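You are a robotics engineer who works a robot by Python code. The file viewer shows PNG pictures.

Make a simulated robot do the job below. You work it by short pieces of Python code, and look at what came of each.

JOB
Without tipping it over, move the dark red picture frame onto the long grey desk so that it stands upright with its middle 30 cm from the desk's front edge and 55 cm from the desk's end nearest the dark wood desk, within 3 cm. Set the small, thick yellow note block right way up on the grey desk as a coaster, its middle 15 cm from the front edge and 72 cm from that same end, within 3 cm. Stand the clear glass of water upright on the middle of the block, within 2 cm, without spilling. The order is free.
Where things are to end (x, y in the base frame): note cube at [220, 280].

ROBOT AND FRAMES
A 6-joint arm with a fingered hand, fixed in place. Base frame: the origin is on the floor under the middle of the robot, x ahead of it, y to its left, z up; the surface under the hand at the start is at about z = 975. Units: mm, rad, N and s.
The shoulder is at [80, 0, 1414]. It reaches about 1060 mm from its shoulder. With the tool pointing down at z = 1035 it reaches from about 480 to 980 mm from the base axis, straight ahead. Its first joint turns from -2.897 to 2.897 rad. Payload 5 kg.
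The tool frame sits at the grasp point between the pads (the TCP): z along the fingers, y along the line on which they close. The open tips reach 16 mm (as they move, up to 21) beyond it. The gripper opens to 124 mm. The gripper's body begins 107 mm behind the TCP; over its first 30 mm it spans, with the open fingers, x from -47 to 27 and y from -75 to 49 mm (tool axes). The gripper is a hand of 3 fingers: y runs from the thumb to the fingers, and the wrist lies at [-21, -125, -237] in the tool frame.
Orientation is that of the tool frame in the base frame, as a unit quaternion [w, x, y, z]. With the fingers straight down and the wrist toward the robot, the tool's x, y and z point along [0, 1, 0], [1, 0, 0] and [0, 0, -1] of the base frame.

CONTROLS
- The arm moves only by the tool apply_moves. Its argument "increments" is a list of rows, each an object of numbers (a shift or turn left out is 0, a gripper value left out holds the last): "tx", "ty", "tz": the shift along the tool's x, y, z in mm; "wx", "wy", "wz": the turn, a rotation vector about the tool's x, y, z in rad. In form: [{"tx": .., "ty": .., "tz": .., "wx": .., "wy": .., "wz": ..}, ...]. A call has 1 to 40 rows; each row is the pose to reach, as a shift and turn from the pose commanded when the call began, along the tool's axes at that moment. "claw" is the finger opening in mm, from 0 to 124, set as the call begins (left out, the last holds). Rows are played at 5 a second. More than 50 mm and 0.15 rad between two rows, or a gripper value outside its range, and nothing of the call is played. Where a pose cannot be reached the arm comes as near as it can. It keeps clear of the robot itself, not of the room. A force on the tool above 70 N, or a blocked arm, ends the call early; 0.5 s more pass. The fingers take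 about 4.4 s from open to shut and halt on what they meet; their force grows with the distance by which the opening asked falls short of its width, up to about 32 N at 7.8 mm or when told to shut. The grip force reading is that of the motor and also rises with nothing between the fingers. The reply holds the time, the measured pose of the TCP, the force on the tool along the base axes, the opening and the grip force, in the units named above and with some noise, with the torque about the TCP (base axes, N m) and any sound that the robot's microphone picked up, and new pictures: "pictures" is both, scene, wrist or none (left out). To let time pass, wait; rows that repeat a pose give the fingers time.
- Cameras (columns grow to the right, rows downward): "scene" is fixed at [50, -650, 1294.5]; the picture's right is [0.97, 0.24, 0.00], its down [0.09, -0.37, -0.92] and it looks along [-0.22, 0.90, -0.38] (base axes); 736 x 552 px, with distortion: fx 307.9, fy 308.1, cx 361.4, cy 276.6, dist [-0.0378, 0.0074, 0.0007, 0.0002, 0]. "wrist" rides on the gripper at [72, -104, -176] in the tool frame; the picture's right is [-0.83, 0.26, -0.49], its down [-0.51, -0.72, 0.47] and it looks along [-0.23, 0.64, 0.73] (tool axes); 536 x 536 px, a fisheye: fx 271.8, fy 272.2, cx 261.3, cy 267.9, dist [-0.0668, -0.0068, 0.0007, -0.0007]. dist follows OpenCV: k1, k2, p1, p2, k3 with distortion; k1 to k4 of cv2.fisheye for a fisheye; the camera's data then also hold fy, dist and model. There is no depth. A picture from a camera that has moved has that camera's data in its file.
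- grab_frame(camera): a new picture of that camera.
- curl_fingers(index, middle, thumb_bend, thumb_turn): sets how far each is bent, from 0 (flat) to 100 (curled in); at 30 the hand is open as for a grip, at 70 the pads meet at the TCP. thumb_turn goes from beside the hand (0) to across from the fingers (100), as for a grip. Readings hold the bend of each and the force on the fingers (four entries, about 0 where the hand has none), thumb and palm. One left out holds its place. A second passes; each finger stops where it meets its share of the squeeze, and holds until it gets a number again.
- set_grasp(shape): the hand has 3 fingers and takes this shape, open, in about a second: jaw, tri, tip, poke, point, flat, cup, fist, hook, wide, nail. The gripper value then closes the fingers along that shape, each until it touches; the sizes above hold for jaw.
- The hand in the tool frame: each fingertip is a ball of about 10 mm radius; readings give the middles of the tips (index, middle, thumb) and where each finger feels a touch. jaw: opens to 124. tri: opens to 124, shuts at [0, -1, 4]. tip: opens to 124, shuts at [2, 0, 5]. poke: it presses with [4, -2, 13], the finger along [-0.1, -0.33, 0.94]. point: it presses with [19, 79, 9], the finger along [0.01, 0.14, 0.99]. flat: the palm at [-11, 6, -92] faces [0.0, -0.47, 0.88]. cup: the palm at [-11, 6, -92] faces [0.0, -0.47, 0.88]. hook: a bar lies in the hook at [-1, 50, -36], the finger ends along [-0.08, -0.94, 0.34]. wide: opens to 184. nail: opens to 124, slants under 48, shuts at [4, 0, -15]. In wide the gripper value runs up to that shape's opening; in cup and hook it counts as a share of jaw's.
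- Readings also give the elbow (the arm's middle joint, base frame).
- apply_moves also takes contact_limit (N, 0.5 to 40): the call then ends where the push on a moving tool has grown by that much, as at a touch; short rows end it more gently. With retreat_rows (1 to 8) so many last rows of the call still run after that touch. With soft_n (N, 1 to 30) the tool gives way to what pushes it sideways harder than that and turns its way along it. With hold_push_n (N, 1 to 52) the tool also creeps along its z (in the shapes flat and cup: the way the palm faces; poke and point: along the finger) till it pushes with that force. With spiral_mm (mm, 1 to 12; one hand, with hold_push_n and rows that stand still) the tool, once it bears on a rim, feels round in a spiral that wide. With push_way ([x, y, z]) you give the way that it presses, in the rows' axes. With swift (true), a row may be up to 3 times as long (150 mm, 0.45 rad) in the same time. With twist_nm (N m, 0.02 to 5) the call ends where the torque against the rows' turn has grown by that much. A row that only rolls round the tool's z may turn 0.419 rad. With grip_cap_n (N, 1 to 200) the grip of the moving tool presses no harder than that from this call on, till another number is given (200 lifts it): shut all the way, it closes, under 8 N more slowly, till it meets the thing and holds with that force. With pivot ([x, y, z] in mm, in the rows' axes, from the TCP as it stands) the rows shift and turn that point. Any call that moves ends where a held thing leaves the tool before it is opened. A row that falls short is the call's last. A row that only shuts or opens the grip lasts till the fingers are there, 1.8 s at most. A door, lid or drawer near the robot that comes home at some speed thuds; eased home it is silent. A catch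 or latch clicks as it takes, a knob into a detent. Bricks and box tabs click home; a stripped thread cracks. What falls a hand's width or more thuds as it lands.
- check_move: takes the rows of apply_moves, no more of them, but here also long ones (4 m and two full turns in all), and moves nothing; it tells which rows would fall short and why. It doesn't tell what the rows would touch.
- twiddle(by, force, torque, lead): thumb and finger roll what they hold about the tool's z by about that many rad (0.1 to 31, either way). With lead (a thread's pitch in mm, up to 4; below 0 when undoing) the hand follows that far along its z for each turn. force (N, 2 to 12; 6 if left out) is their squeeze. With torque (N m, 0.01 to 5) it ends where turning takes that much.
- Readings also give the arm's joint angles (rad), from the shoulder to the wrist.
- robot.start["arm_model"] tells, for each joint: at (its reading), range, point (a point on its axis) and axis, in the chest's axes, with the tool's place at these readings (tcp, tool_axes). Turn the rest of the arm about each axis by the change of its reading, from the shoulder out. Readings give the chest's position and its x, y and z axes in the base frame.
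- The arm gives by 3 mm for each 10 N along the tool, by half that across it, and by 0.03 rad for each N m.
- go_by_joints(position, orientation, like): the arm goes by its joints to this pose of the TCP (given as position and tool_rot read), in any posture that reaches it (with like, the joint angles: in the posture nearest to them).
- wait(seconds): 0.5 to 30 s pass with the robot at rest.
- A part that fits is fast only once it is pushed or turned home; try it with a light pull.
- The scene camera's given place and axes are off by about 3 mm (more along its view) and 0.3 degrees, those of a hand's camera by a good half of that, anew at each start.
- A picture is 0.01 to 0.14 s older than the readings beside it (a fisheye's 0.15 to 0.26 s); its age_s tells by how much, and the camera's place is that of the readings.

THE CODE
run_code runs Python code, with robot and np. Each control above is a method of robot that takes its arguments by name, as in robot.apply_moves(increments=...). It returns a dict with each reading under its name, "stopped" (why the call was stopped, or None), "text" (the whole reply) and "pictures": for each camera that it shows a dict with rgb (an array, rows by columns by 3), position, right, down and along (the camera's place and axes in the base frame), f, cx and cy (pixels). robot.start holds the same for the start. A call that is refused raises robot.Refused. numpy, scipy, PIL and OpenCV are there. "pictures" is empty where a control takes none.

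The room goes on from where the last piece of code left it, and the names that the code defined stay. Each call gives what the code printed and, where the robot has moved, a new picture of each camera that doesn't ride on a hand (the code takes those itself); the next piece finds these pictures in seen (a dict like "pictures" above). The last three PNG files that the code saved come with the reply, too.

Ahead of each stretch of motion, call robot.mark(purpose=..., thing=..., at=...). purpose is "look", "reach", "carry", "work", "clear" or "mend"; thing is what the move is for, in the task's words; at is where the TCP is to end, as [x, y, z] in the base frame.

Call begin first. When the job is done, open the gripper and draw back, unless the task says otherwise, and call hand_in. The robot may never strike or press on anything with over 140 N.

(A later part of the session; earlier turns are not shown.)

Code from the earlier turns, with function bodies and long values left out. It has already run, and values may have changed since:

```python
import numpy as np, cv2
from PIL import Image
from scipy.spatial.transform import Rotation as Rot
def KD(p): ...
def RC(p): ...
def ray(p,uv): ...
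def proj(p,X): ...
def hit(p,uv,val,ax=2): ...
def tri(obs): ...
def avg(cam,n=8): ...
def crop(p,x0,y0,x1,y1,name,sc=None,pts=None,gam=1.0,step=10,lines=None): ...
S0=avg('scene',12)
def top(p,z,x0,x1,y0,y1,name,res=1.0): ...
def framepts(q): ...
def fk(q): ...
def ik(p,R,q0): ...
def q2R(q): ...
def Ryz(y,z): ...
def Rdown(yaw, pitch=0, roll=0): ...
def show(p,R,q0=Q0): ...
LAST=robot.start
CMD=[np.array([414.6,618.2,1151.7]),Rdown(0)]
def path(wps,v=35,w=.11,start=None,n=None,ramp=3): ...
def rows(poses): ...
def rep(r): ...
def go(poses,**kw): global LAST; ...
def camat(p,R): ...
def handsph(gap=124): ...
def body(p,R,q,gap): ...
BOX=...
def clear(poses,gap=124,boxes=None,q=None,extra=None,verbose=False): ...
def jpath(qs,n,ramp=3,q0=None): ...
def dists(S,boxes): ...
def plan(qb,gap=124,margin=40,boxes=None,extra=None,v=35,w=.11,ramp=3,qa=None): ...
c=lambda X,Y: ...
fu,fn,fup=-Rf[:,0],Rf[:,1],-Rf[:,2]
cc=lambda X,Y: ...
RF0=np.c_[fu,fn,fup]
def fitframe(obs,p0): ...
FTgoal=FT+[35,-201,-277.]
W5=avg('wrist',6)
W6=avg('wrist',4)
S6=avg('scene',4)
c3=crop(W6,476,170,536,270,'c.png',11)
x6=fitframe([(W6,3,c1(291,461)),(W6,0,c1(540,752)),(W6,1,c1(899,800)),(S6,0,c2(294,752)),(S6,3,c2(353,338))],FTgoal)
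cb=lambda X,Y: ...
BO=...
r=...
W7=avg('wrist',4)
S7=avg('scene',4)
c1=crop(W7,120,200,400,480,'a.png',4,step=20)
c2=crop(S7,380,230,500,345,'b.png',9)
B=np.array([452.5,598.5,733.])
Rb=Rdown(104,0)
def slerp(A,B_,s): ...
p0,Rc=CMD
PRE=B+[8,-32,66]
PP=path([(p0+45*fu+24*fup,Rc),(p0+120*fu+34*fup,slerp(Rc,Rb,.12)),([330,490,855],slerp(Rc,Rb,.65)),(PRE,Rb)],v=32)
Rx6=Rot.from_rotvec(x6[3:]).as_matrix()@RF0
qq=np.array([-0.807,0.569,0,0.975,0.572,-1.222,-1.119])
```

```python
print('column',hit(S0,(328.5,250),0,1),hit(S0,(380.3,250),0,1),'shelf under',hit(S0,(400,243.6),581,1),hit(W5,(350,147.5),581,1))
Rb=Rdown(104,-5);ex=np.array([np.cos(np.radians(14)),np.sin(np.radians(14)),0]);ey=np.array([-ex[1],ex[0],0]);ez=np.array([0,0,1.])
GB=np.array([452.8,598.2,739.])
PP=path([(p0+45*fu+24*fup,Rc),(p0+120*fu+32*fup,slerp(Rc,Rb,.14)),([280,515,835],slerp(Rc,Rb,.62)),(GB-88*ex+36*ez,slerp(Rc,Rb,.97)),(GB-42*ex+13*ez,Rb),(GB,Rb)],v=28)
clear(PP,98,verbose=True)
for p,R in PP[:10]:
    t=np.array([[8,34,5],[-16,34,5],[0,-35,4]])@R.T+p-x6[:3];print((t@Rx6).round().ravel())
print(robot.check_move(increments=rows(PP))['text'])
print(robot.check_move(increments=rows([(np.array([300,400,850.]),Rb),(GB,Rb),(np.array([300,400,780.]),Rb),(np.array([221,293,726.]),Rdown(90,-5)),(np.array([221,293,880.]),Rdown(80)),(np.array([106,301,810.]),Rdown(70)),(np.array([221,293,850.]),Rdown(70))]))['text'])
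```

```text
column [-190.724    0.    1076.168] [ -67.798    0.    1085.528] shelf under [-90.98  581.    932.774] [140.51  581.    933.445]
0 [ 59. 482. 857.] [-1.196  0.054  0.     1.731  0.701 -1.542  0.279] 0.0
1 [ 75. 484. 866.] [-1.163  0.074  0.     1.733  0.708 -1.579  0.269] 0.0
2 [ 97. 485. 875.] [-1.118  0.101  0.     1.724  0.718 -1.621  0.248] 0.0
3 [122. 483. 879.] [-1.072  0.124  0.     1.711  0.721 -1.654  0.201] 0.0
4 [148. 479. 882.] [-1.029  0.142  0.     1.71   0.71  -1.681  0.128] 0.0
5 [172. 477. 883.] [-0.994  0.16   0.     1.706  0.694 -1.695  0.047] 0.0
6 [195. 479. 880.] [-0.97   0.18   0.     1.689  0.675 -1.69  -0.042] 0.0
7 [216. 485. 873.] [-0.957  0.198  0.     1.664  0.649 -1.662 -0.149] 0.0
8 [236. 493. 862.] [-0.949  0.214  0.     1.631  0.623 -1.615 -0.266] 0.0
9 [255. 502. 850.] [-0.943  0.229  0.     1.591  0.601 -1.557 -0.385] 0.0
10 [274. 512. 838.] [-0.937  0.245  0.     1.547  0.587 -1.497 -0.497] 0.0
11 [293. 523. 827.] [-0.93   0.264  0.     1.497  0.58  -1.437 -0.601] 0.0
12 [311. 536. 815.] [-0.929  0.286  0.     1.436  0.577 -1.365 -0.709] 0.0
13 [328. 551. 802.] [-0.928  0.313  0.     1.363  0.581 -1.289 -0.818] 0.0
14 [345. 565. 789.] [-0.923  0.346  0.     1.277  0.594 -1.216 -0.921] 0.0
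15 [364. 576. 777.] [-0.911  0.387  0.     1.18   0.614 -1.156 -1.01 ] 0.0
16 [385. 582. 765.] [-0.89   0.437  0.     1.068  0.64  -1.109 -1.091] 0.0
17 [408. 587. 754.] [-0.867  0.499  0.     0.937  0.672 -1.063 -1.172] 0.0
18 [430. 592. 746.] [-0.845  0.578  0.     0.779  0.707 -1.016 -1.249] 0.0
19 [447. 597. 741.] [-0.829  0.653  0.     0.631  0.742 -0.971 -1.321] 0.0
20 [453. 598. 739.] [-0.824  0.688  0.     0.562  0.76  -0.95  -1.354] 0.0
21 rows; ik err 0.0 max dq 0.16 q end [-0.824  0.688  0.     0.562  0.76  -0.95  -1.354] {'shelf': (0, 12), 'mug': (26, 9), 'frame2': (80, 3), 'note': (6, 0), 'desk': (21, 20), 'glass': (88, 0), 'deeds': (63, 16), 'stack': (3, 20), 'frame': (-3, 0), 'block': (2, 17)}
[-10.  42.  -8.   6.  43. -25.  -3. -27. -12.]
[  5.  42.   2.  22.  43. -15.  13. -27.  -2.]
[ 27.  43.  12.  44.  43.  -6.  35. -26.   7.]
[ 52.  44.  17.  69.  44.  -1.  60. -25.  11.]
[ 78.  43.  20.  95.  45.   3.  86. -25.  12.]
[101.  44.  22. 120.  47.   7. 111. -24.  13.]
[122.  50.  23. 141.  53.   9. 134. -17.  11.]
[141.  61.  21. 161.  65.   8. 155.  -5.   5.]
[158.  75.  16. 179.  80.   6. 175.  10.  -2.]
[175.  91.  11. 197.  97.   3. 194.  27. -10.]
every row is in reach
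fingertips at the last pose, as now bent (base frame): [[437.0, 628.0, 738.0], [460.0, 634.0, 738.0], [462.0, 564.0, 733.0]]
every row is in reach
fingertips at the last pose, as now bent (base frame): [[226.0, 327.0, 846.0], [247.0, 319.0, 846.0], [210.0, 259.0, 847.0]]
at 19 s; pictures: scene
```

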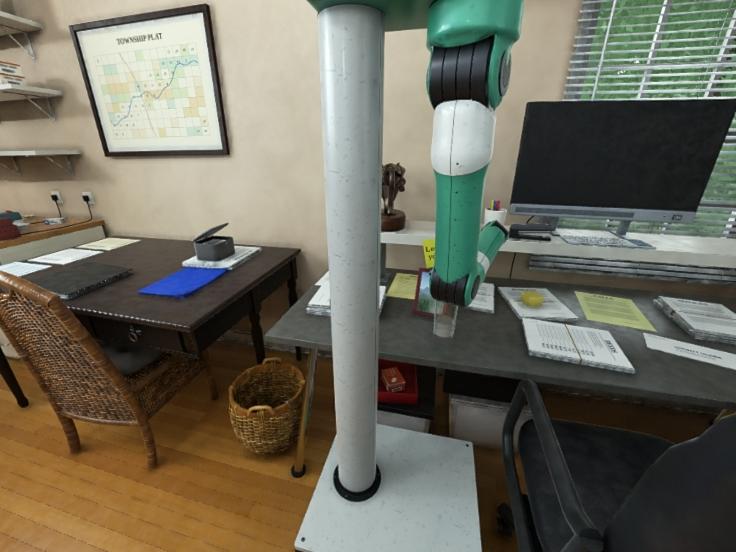

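```python
BOX['shelf']=([-230,580,932],[1700,850,975])
PP=path([(p0+48*fu+20*fup,Rc),(p0+125*fu+20*fup-4*fn,slerp(Rc,Rb,.12)),([270,480,808],slerp(Rc,Rb,.58)),(GB-135*ex-22*ey+28*ez,slerp(Rc,Rb,.9)),(GB-75*ex+14*ez,Rb),(GB,Rb)],v=28)
clear(PP,100)
q=np.array(LAST['joint angles'])
for i,(p,R) in enumerate(PP):
    q,e=ik(p,R,q);g=min(100,47+9*i);t=np.array([[8,g/2+10,5],[-16,g/2+10,5],[0,-g/2-11,4]])@R.T+p-x6[:3]
    print(i,p.round(),dists(body(p,R,q,g),{k:BOX[k] for k in ['shelf','note','mug','block','stack']}).round(),(t@Rx6).round().ravel() if i<9 else '')
```

```text
21 rows; ik err 0.0 max dq 0.16 q end [-0.824  0.688  0.     0.562  0.76  -0.95  -1.354] {'shelf': (26, 19), 'mug': (49, 3), 'frame2': (85, 2), 'note': (6, 0), 'desk': (21, 20), 'glass': (82, 5), 'deeds': (40, 14), 'stack': (3, 20), 'frame': (-3, 0), 'block': (5, 19)}
0 [ 60. 482. 857.] [ 37.  12.  78. 285. 248.] [ -9.  42.  -8.   7.  42. -26.  -2. -26. -13.]
1 [ 77. 483. 865.] [ 33.  15.  66. 275. 240.] [  7.  46.   1.  24.  46. -17.  15. -31.  -4.]
2 [101. 483. 872.] [ 31.  30.  53. 259. 227.] [ 31.  52.   8.  47.  52.  -9.  38. -34.   4.]
3 [127. 479. 873.] [ 33.  48.  50. 241. 210.] [ 57.  57.  10.  73.  57.  -8.  65. -38.   4.]
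4 [153. 472. 873.] [ 38.  68.  52. 224. 193.] [ 83.  59.  10. 101.  60.  -7.  93. -45.   2.]
5 [178. 468. 873.] [ 39.  88.  52. 209. 180.] [107.  63.  12. 125.  65.  -4. 119. -49.  -0.]
6 [199. 469. 868.] [ 38. 105.  51. 192. 168.] [127.  72.  11. 146.  75.  -4. 141. -47.  -7.]
7 [219. 470. 855.] [ 40. 123.  53. 175. 150.] [144.  81.   3. 164.  85. -10. 162. -36. -20.]
8 [237. 473. 838.] [ 41. 142.  59. 157. 128.] [160.  92.  -8. 181.  97. -19. 182. -23. -38.]
9 [255. 476. 820.] [ 43. 159.  66. 141. 107.] 
10 [272. 481. 806.] [ 46. 174.  72. 126.  89.] 
11 [288. 493. 794.] [ 43. 184.  73. 111.  74.] 
12 [303. 514. 782.] [ 38. 193.  72.  98.  60.] 
13 [318. 535. 771.] [ 34. 204.  72.  83.  43.] 
14 [337. 552. 764.] [ 32. 218.  77.  66.  30.] 
15 [357. 568. 758.] [ 29. 234.  84.  46.  23.] 
16 [380. 580. 753.] [ 27. 247.  97.  25.  18.] 
17 [403. 588. 748.] [ 28. 265. 114.   7.  13.] 
18 [427. 595. 743.] [ 27. 285. 121.   7.   8.] 
19 [446. 598. 740.] [ 27. 302. 131.   6.   5.] 
20 [453. 598. 739.] [ 27. 308. 135.   6.   4.]
at 19 s; pictures: none, as the robot has not moved
```

```python
robot.mark(purpose='reach',thing='yellow note block',at=GB.round().tolist())
r=go(PP,claw=100)
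W8=avg('wrist',6);S8=avg('scene',6)
c1=crop(W8,120,200,400,480,'a.png',4,step=20)
c2=crop(S8,400,220,600,350,'b.png',6)
Image.fromarray(W8['rgb']).resize((1072,1072),Image.LANCZOS).save('w.png')
```

```text
{'stopped': None, 'time': 23.5, 'position': [451.4, 597.7, 739.2], 'tool_rot': [-0.008, -0.121, 0.992, 0.044], 'wrist_force': [-0.1, 0.3, -0.5], 'torque': [0.0, 0.04, 0.03], 'finger_gap': 101.1, 'gripper_force': 0.1, 'finger forces': [0.1, 0.1, 0.0, 0.1, 0.0, 0.0], 'fingertips': [[8.8, 59.1, 4.8], [-16.6, 59.3, 4.7], [0.6, -61.7, 4.2]], 'joint angles': [-0.822, 0.674, 0.0, 0.59, 0.756, -0.96, -1.342]}
err [-1.4 -0.5  0.2] [ 0.001  0.006 -0.001]
a.png origin 120 200 scale 4
b.png origin 400 220 scale 6
at 24 s; pictures: scene, a.png, b.png, w.png
```

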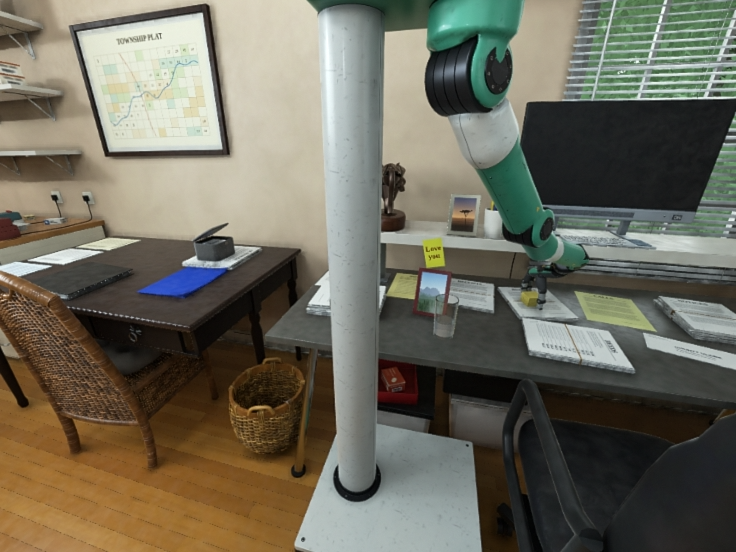

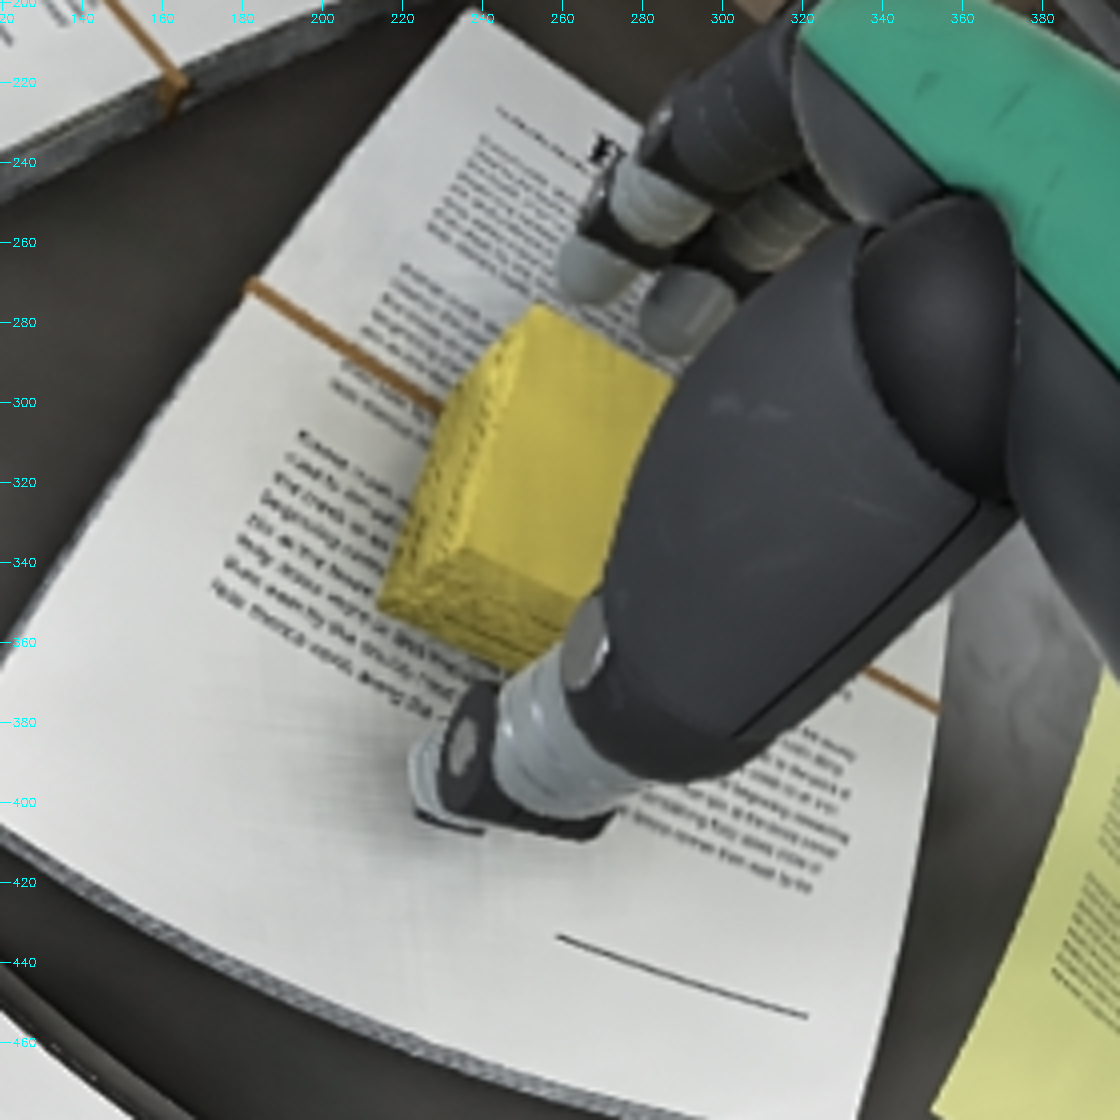

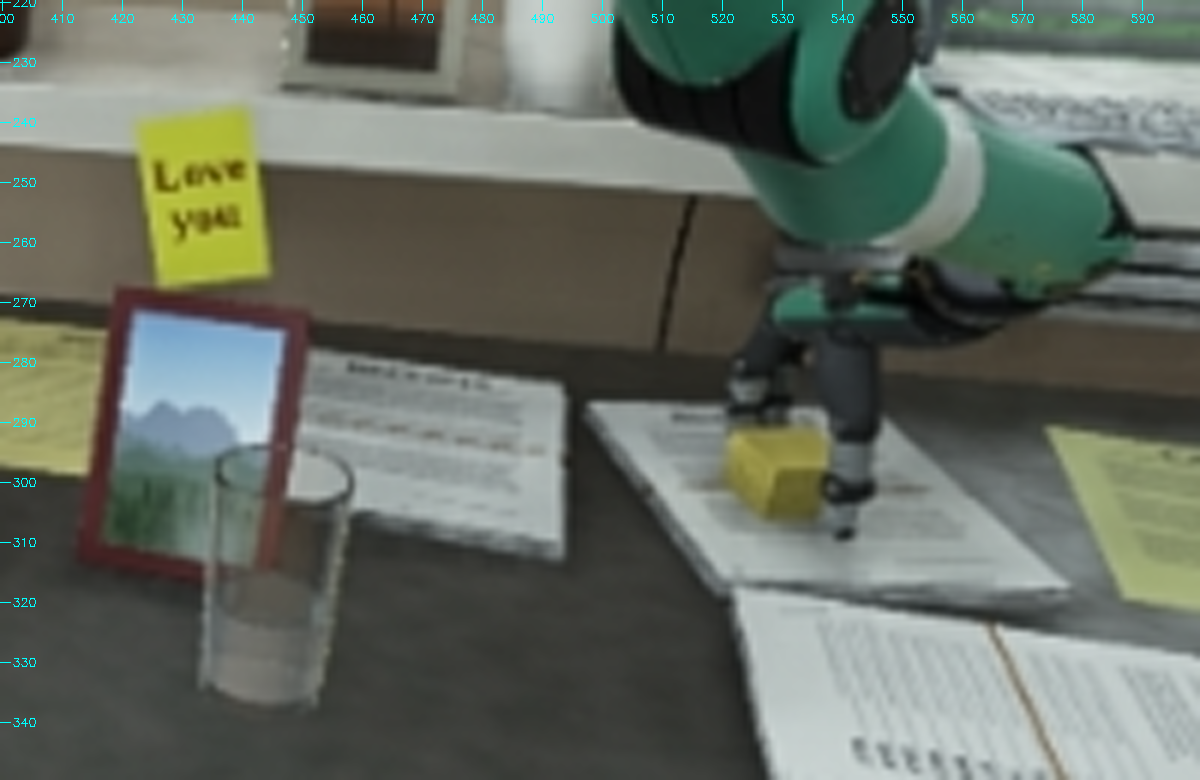

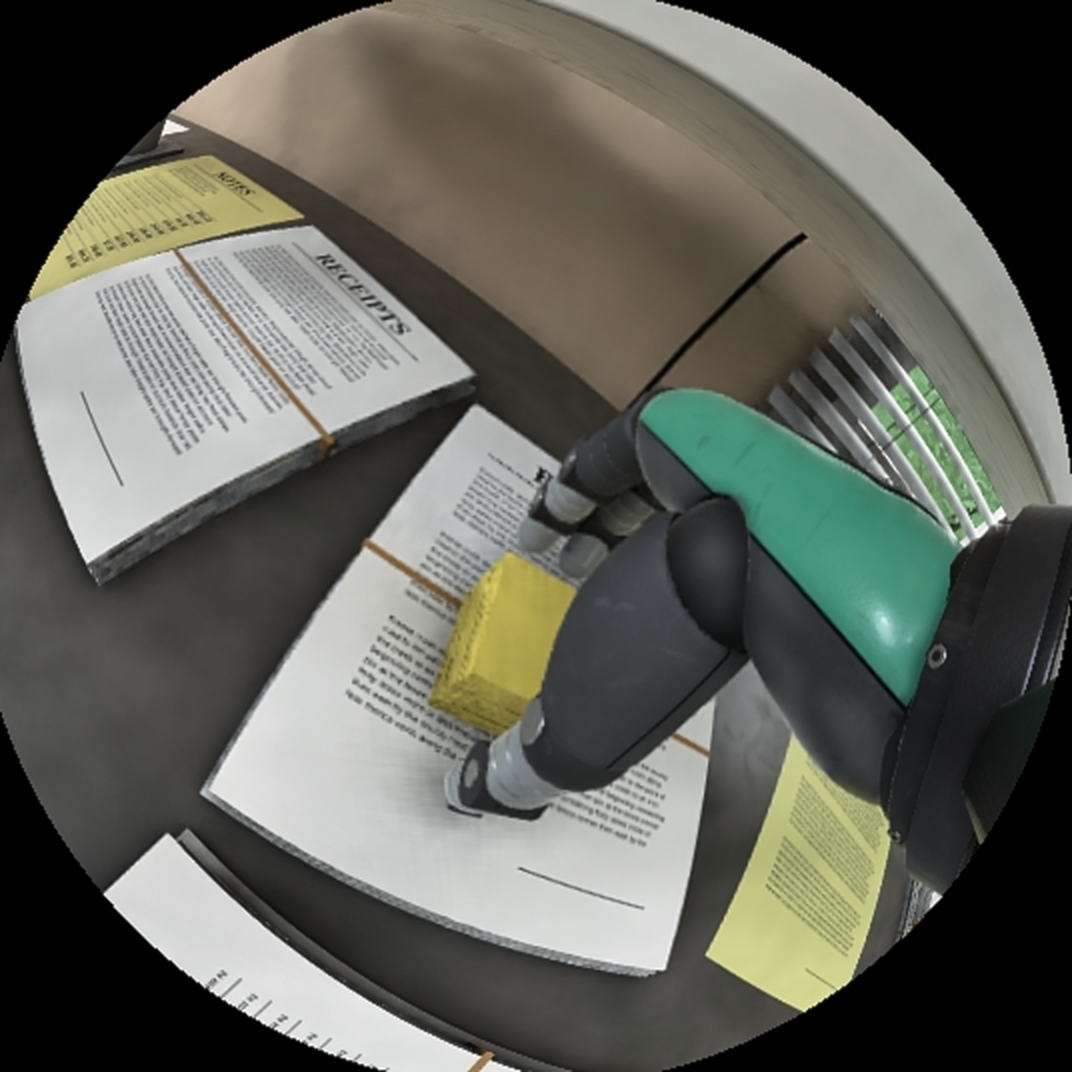

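```python
BO['tbl'].append((W8,c1(536,303)));BO['tfl'].append((W8,c1(463,547)));BO['bfl'].append((W8,c1(377,606)))
BX={}
for k,o in BO.items():BX[k],e=tri(o);print(k,BX[k],e)
d=BX['tbl']-BX['tfl'];L=np.linalg.norm(d[:2]);n=np.array([d[1],-d[0],0])/L
BC=(BX['tbl']+BX['tfl'])/2+n*L/2;print('centre',BC,L,np.degrees(np.arctan2(d[1],d[0])),'off',(BC-r['position'])@np.c_[ex,ey])
x8=fitframe([(S8,0,c2(76,561)),(S8,3,c2(116,286)),(S8,2,c2(310,312)),(W7,3,c1(289,465)),(W7,0,c1(538,752)),(W7,1,c1(901,790))],FTgoal)
if np.abs((BC-r['position'])@np.c_[ex,ey]).max()<4:
    r=go([tuple(CMD)],claw=0,grip_cap_n=14)
    W9=avg('wrist',4);c1=crop(W9,120,200,400,480,'a.png',4,step=20)
```

```text
tbl [421.533 624.223 747.171] [ 0.421  1.2    0.53  -0.51  -0.225 -0.161]
tbr [472.546 634.958 753.406] [-0.469  0.523  0.383 -0.22 ]
tfl [437.377 565.286 747.641] [ 0.631  1.097  1.067 -1.698 -0.709  0.184]
bbl [417.787 622.175 713.854] [-1.     0.787  0.637 -0.309]
bfl [436.309 565.328 709.788] [-0.02   1.085  0.825 -0.92  -0.385  0.029]
centre [458.924 602.676 747.406] 61.03018422478129 105.04641331804109 off [8.504 3.008]
top [ 59.557 479.216 869.284] rot deg [-0.24   0.342  0.082] res [-0.2 -0.1  0.2  0.3  0.3  0.5 -0.3 -0.1  0.1 -0.   0.1  0. ]
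at 24 s; pictures: none, as the robot has not moved
```

```python
dd=5.5*ex+2.5*ey-3*ez;GB2=CMD[0]+dd
robot.mark(purpose='reach',thing='yellow note block',at=GB2.round().tolist())
r=go([(CMD[0]+.6*dd,Rb),(GB2,Rb)],claw=0,grip_cap_n=14)
if r['gripper_force']<10: r=go([tuple(CMD)],claw=0)
W9=avg('wrist',4);c1=crop(W9,120,200,400,480,'a.png',4,step=20)
```

```text
{'stopped': None, 'time': 24.5, 'position': [457.4, 600.0, 737.6], 'tool_rot': [-0.006, -0.121, 0.992, 0.045], 'wrist_force': [-0.3, 0.4, -0.3], 'torque': [0.02, 0.0, -0.04], 'finger_gap': 81.1, 'gripper_force': 0.1, 'finger forces': [0.0, 0.0, 0.0, 0.1, 0.1, 0.1], 'fingertips': [[8.0, 47.7, 5.5], [-14.1, 46.9, 6.1], [-0.7, -52.9, 4.1]], 'joint angles': [-0.822, 0.726, 0.0, 0.483, 0.784, -0.922, -1.391]}
err [-0.132 -1.956  1.6  ] [ 0.003  0.002 -0.002]
{'stopped': None, 'time': 25.3, 'position': [457.4, 600.1, 737.7], 'tool_rot': [-0.006, -0.121, 0.992, 0.045], 'wrist_force': [0.2, -0.5, -0.1], 'torque': [-0.03, 0.02, 0.01], 'finger_gap': 58.5, 'gripper_force': 0.1, 'finger forces': [0.5, 0.5, 0.1, 0.0, 0.7, 0.0], 'fingertips': [[7.7, 34.6, 5.2], [-15.0, 34.6, 4.7], [0.0, -44.0, 4.3]], 'joint angles': [-0.822, 0.726, 0.0, 0.483, 0.784, -0.92, -1.389]}
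err [-0.132 -1.856  1.7  ] [ 0.003  0.002 -0.002]
a.png origin 120 200 scale 4
at 25 s; pictures: scene, a.png
```

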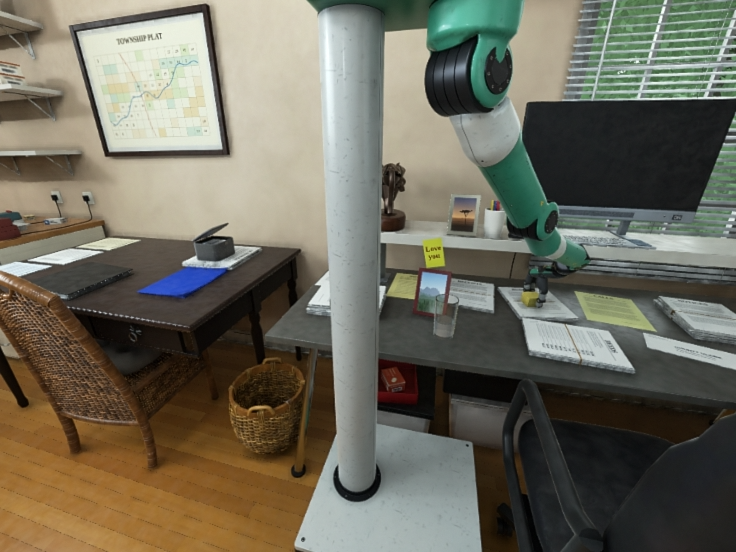

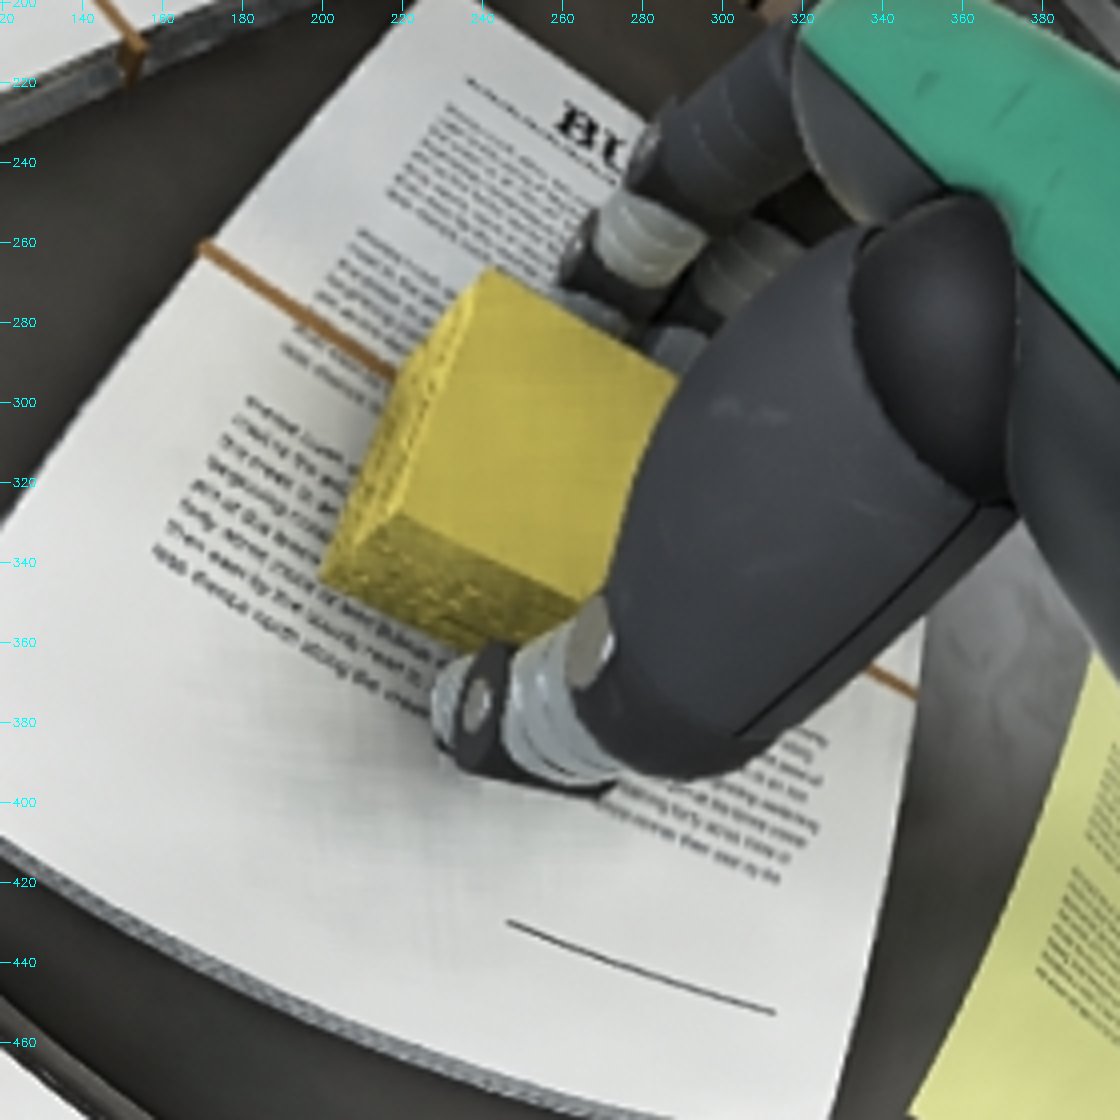

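```python
r=robot.wait(seconds=.5);LAST=r;print(r['text'])
W9=avg('wrist',4);S9=avg('scene',4);c1=crop(W9,120,200,400,480,'a.png',4,step=20)
for W,q in ((W8,[(536,303),(463,547),(377,606),(250,285),(557,937)]),(W9,[(486,266),(400,513),(320,577),(203,246),(508,922)])):
    print([hit(W,c1(*a),z) for a,z in zip(q,(749,749,712,712,712))])
```

```text
time: 25.8
position: [457.3, 599.8, 737.3]
tool_rot: [-0.006, -0.121, 0.992, 0.045]
wrist_force: [-0.1, -0.3, 0.7]
mean force: [-0.03, 0.11, 0.29]
torque: [0.0, -0.03, -0.02]
finger_gap: 53.3
gripper_force: 13.8
shape: jaw
bend: [55.0, 55.0, 51.0, 100.0]
finger forces: [6.9, 3.8, 0.1, 0.0, 11.0, 0.0]
fingertips: [[7.6, 32.5, 4.8], [-14.9, 34.2, 5.2], [-0.4, -41.8, 4.1]]
touch: [[7.7, 25.9, 4.3], [-14.8, 25.4, 3.9], [-0.1, -34.6, 4.7]]
joint angles: [-0.822, 0.726, 0.0, 0.483, 0.784, -0.92, -1.391]
elbow: [289.3, 224.0, 1130.4]
chest position: [0.6, 0.6, 1412.8]
chest axes: [[1.0, 0.0, 0.0], [0.0, 1.0, -0.0001], [0.0, 0.0001, 1.0]]
a.png origin 120 200 scale 4
[array([421.619, 622.411, 749.   ]), array([437.478, 564.916, 749.   ]), array([436.252, 564.436, 712.   ]), array([371.507, 604.865, 712.   ]), array([504.763, 526.103, 712.   ])]
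[array([414.349, 621.535, 749.   ]), array([430.275, 564.061, 749.   ]), array([428.883, 563.66 , 712.   ]), array([364.076, 605.495, 712.   ]), array([497.64 , 526.475, 712.   ])]
at 26 s; pictures: scene, a.png
```

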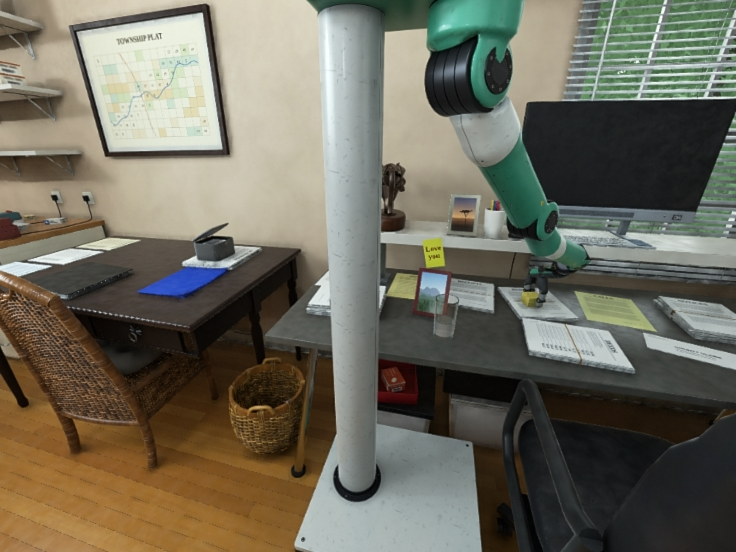

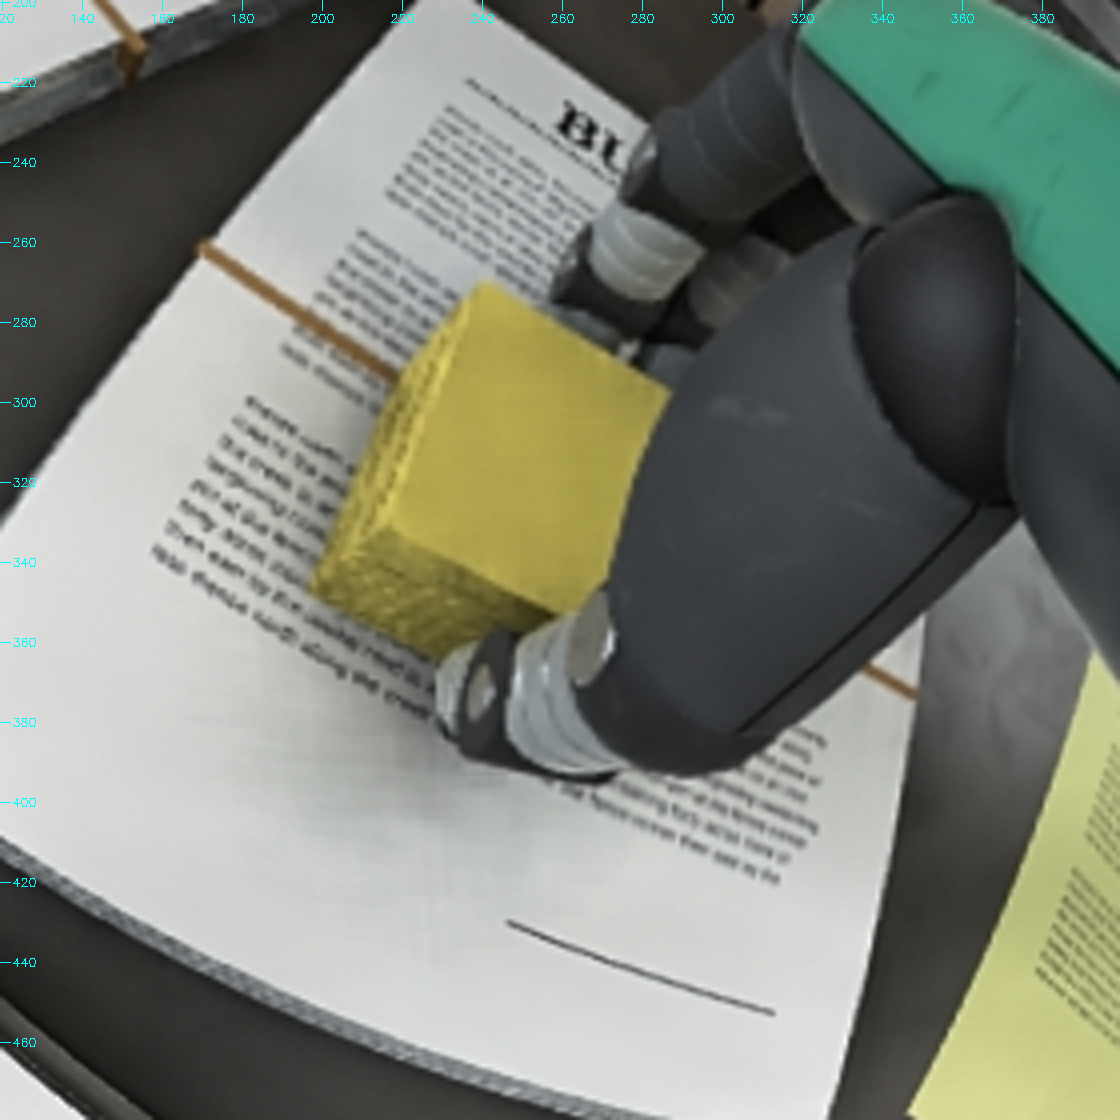

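```python
pm=np.array(r['position']);Rm=q2R(r['tool_rot'])
a,b=hit(W9,c1(479,281),749),hit(W9,c1(387,528),749);d=a-b;L=np.linalg.norm(d);BC=(a+b)/2+np.array([d[1],-d[0],0])/2
print(BC,L,np.degrees(np.arctan2(d[1],d[0])));boff=Rm.T@(BC-pm);print(boff)
Rp=Rdown(89,-5);BT=np.array([221,294,737.]);GP=BT-Rp@boff;print(GP)
EX=np.array([np.r_[Rm.T@(BC+sx*30*ex+sy*30*ey-sz*38*ez-pm),1] for sx in(-1,1) for sy in(-1,1) for sz in (0,1)])
BOX.pop('block',None);BOX['stack']=([350,480,699],[620,800,712])
p0=CMD[0]
PP=path([(p0+[-1,-5,14],Rb),(p0+[-22,-58,38],Rb),([330,410,792],slerp(Rb,Rp,.55)),(GP+[14,16,46],Rp),(GP+[0,0,12],Rp)],v=28)
clear(PP,60,extra=EX)
q=np.array(LAST['joint angles'])
for i,(p,R) in enumerate(PP):
    q,e=ik(p,R,q);S=np.r_[body(p,R,q,60),np.c_[EX[:,:3]@R.T+p,EX[:,3]]]
    print(i,p.round(),dists(S,{k:BOX[k] for k in ['shelf','stack','deeds','glass','frame']}).round(),(np.hypot(S[:,0]+129,S[:,1])-S[:,3]-60).min().round())
print(robot.check_move(increments=rows(PP))['text'])
```

```text
[451.13  596.004 749.   ] 58.854632472543294 104.56287323097496
[  6.913  -1.133 -11.844]
[227.95  296.04  725.299]
19 rows; ik err 0.0 max dq 0.20 q end [-0.735 -0.439  0.     1.959  0.597 -1.053 -0.996] {'shelf': (19, 1), 'desk': (10, 18), 'glass': (45, 18), 'deeds': (33, 5), 'stack': (3, 0), 'column': (-6, 18)}
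0 [457. 600. 743.] [ 23.   3.  92. 259. 267.] 158.0
1 [455. 592. 755.] [ 20.  16.  86. 239. 266.] 153.0
2 [448. 571. 766.] [ 21.  27.  71. 216. 259.] 146.0
3 [437. 547. 773.] [ 28.  34.  52. 200. 252.] 139.0
4 [426. 526. 778.] [ 36.  38.  38. 192. 242.] 133.0
5 [412. 506. 782.] [ 46.  42.  33. 185. 229.] 127.0
6 [397. 487. 785.] [ 59.  46.  36. 178. 216.] 120.0
7 [380. 467. 788.] [ 74.  49.  39. 176. 203.] 114.0
8 [363. 448. 790.] [ 91.  51.  41. 173. 191.] 107.0
9 [346. 429. 792.] [109.  56.  42. 157. 182.] 100.0
10 [330. 410. 792.] [127.  66.  44. 143. 167.] 94.0
11 [313. 390. 791.] [146.  81.  50. 128. 151.] 84.0
12 [295. 370. 789.] [166. 100.  60. 114. 134.] 63.0
13 [277. 350. 785.] [185. 118.  74.  95. 118.] 46.0
14 [260. 332. 780.] [204. 136.  87.  78. 108.] 33.0
15 [246. 316. 774.] [220. 153.  98.  63. 102.] 26.0
16 [236. 305. 762.] [236. 162. 106.  53.  97.] 23.0
17 [230. 298. 744.] [249. 163. 109.  47.  94.] 21.0
18 [228. 296. 737.] [253. 163. 110.  46.  93.] 21.0
every row is in reach
fingertips at the last pose, as now bent (base frame): [[221.0, 328.0, 736.0], [244.0, 329.0, 736.0], [228.0, 253.0, 730.0]]
at 26 s; pictures: scene
```

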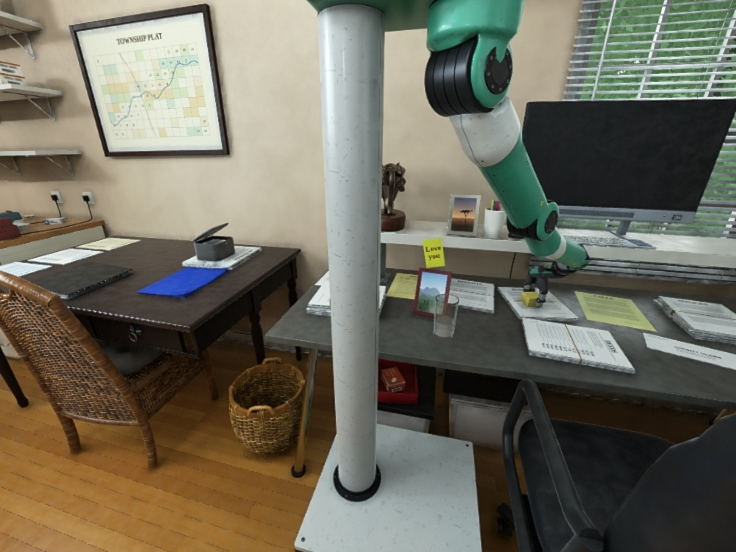

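```python
Rp=Rdown(87,-5);GP=BT-Rp@boff
PP=path([(p0+[-1,-5,14],Rb),(p0+[-22,-58,36],Rb),([330,410,786],slerp(Rb,Rp,.55)),(GP+[16,18,42],Rp),(GP+[0,0,11],Rp)],v=28)
robot.mark(purpose='carry',thing='yellow note block',at=GP.round().tolist())
r=go(PP)
W10=avg('wrist',4);S10=avg('scene',6)
c1=crop(W10,120,200,400,480,'a.png',4,step=20)
c2=crop(S10,400,250,560,370,'b.png',7)
Image.fromarray(W10['rgb']).resize((1072,1072),Image.LANCZOS).save('w.png')
```

```text
{'stopped': None, 'time': 29.8, 'position': [228.7, 296.6, 736.6], 'tool_rot': [0.001, 0.025, 0.999, 0.045], 'wrist_force': [-0.5, -0.9, -1.6], 'torque': [0.04, -0.02, 0.0], 'finger_gap': 52.4, 'gripper_force': 14.4, 'finger forces': [8.7, 5.6, 0.1, 0.0, 14.3, 0.0], 'fingertips': [[8.3, 32.4, 5.0], [-14.7, 32.7, 5.5], [-0.6, -42.2, 3.7]], 'joint angles': [-0.744, -0.449, 0.0, 1.963, 0.583, -1.025, -0.96]}
err [0.683 0.804 0.301] [0.003 0.    0.002]
a.png origin 120 200 scale 4
b.png origin 400 250 scale 7
at 30 s; pictures: scene, a.png, b.png, w.png
```

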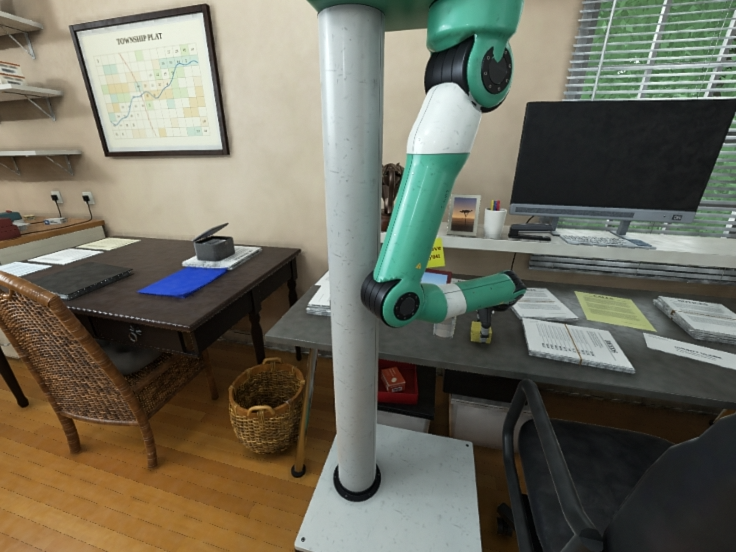

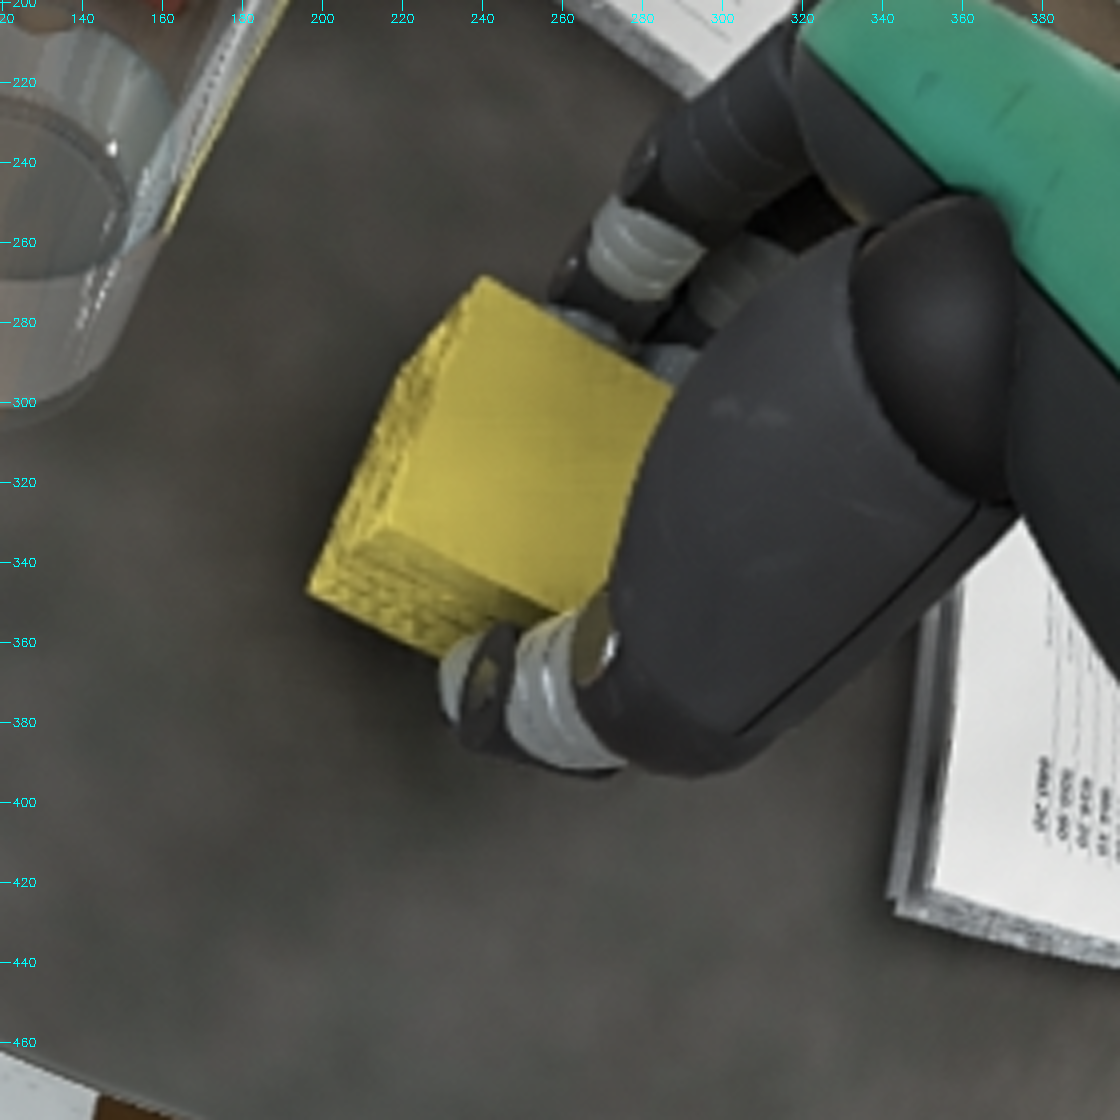

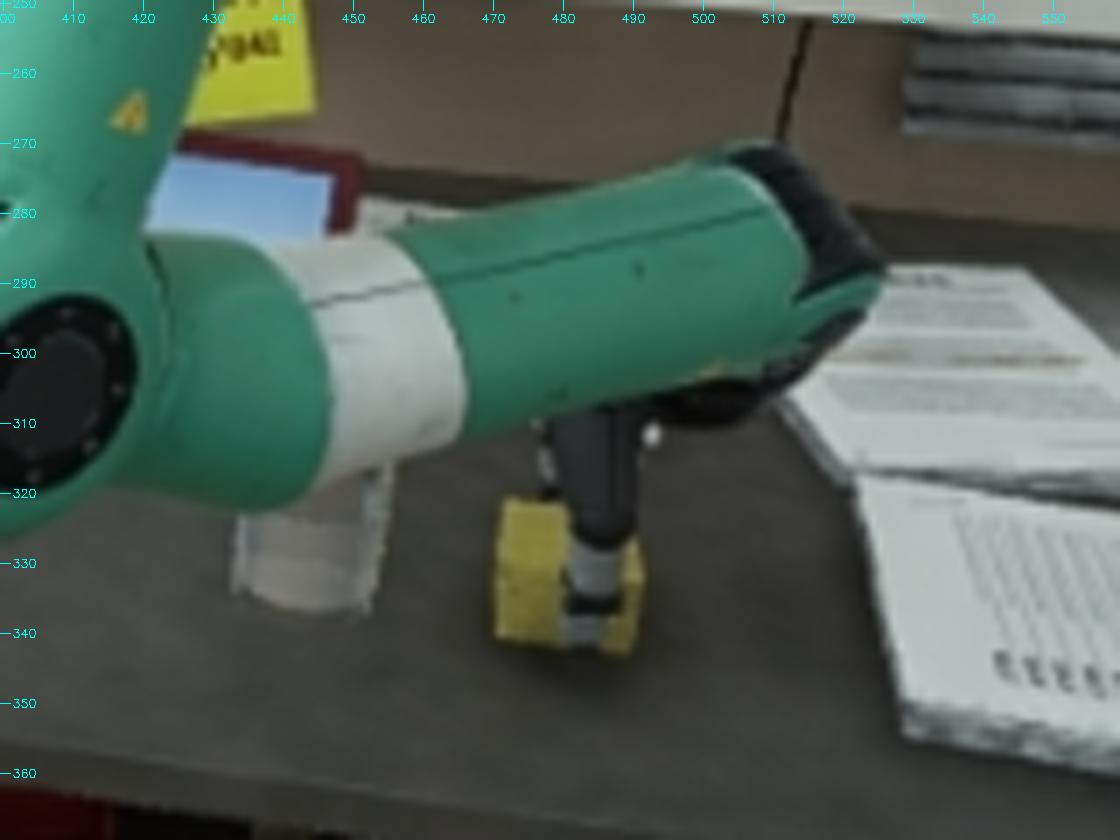

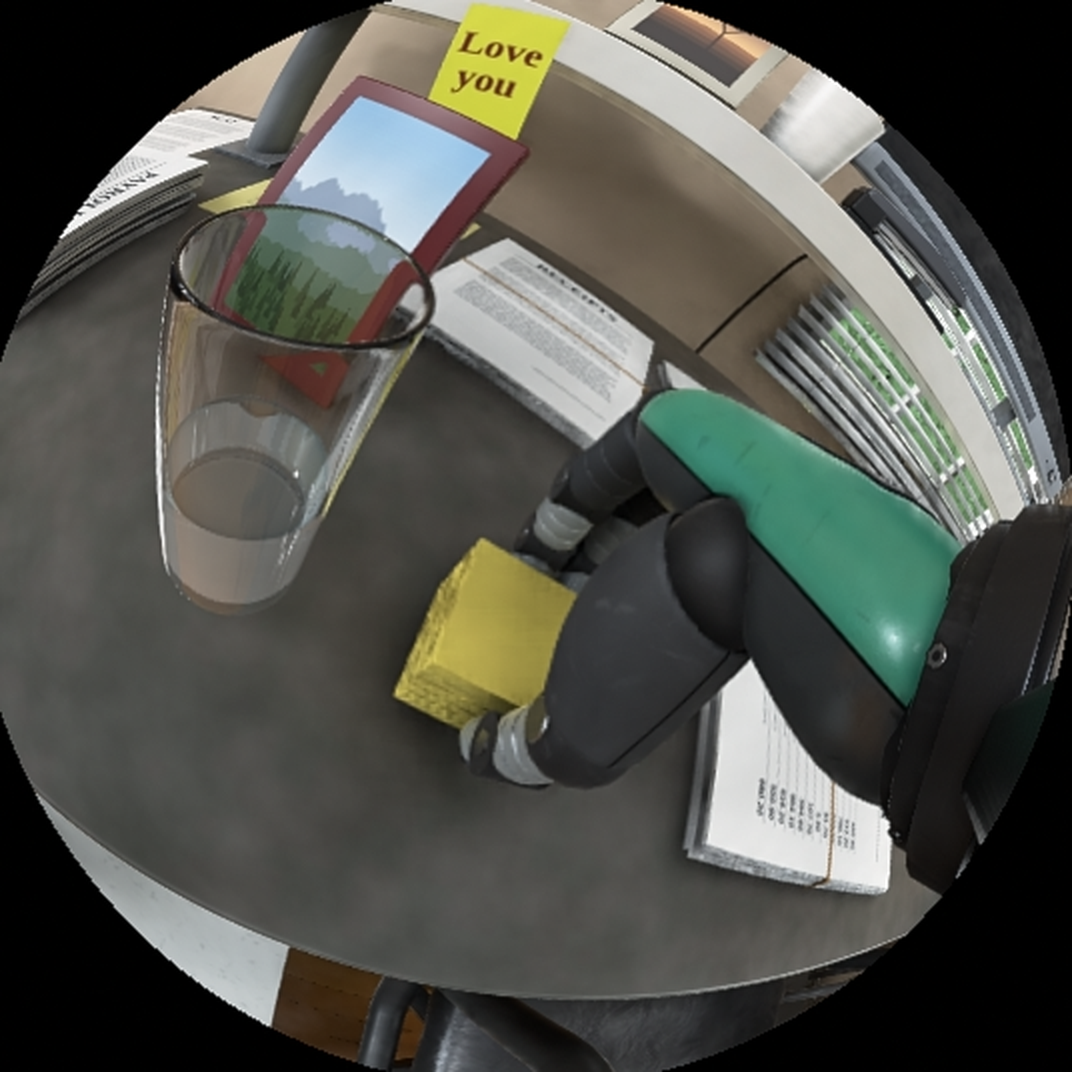

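```python
print('edge',[hit(W10,np.array(u)/2-.25,700) for u in [(290,947),(600,999),(150,880),(830,965)]])
p0=CMD[0].copy()
PP=[(p0+[0,0,-d],Rp) for d in (4,7,9,10.5,12,13.5,15,16.5,18)]
robot.mark(purpose='carry',thing='yellow note block',at=GP.round().tolist())
r=go(PP,contact_limit=3)
```

```text
edge [array([183.396, 150.436, 700.   ]), array([321.657, 151.326, 700.   ]), array([128.276, 150.199, 700.   ]), array([553.043, 149.469, 700.   ])]
time: 31.7
position: [228.7, 293.9, 724.8]
tool_rot: [0.001, 0.025, 0.999, 0.045]
wrist_force: [-0.7, -0.1, 0.9]
torque: [-0.02, -0.01, 0.02]
finger_gap: 52.4
gripper_force: 13.9
shape: jaw
bend: [55.0, 55.0, 51.0, 100.0]
finger forces: [8.9, 5.5, 0.0, 0.0, 14.4, 0.1]
fingertips: [[8.3, 32.4, 5.0], [-14.7, 32.7, 5.5], [-0.6, -42.2, 3.7]]
touch: [[7.9, 26.4, 4.5], [-14.9, 25.0, 4.2], [-0.1, -35.1, 4.3]]
joint angles: [-0.74, -0.443, 0.0, 1.927, 0.595, -1.004, -0.984]
elbow: [-23.9, -96.2, 1023.4]
joints allow a turn about the tool's z of: [0.349, -1.745]
chest position: [0.6, 0.5, 1412.8]
chest axes: [[1.0, 0.0, 0.0], [0.0, 1.0, 0.0], [0.0, 0.0, 1.0]]
stopped in row 7: the force on the tool changed by as much as was asked; the commanded pose now lies on the row's line, as far along as the tool got
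err [ 0.683 -1.896  6.501] [0.003 0.    0.002]
at 32 s; pictures: scene
```

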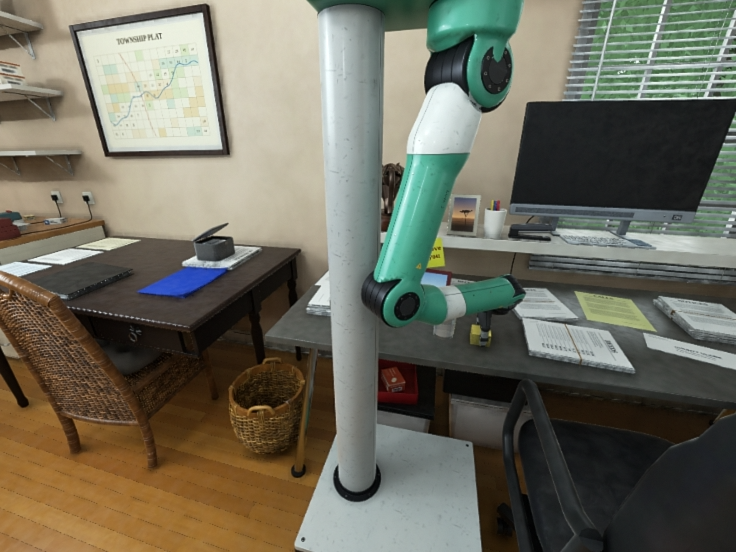

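```python
robot.mark(purpose='clear',thing='yellow note block',at=CMD[0].round().tolist())
r=go([tuple(CMD)],claw=80)
W11=avg('wrist',8);S11=avg('scene',6)
c1=crop(W11,60,90,300,380,'a.png',4,step=20,gam=.8)
c2=crop(S11,420,300,510,360,'b.png',12)
```

```text
{'stopped': None, 'time': 33.0, 'position': [228.7, 293.9, 724.8], 'tool_rot': [0.001, 0.025, 0.999, 0.045], 'wrist_force': [-0.2, 0.7, 0.3], 'torque': [-0.03, -0.01, 0.0], 'finger_gap': 80.4, 'gripper_force': 0.1, 'finger forces': [0.1, 0.0, 0.1, 0.1, 0.0, 0.0], 'fingertips': [[8.5, 50.4, 5.7], [-16.1, 50.0, 4.6], [-0.3, -51.5, 3.6]], 'joint angles': [-0.738, -0.443, 0.0, 1.927, 0.597, -1.002, -0.984]}
err [0. 0. 0.] [0. 0. 0.]
a.png origin 60 90 scale 4
b.png origin 420 300 scale 12
at 33 s; pictures: scene, a.png, b.png
```

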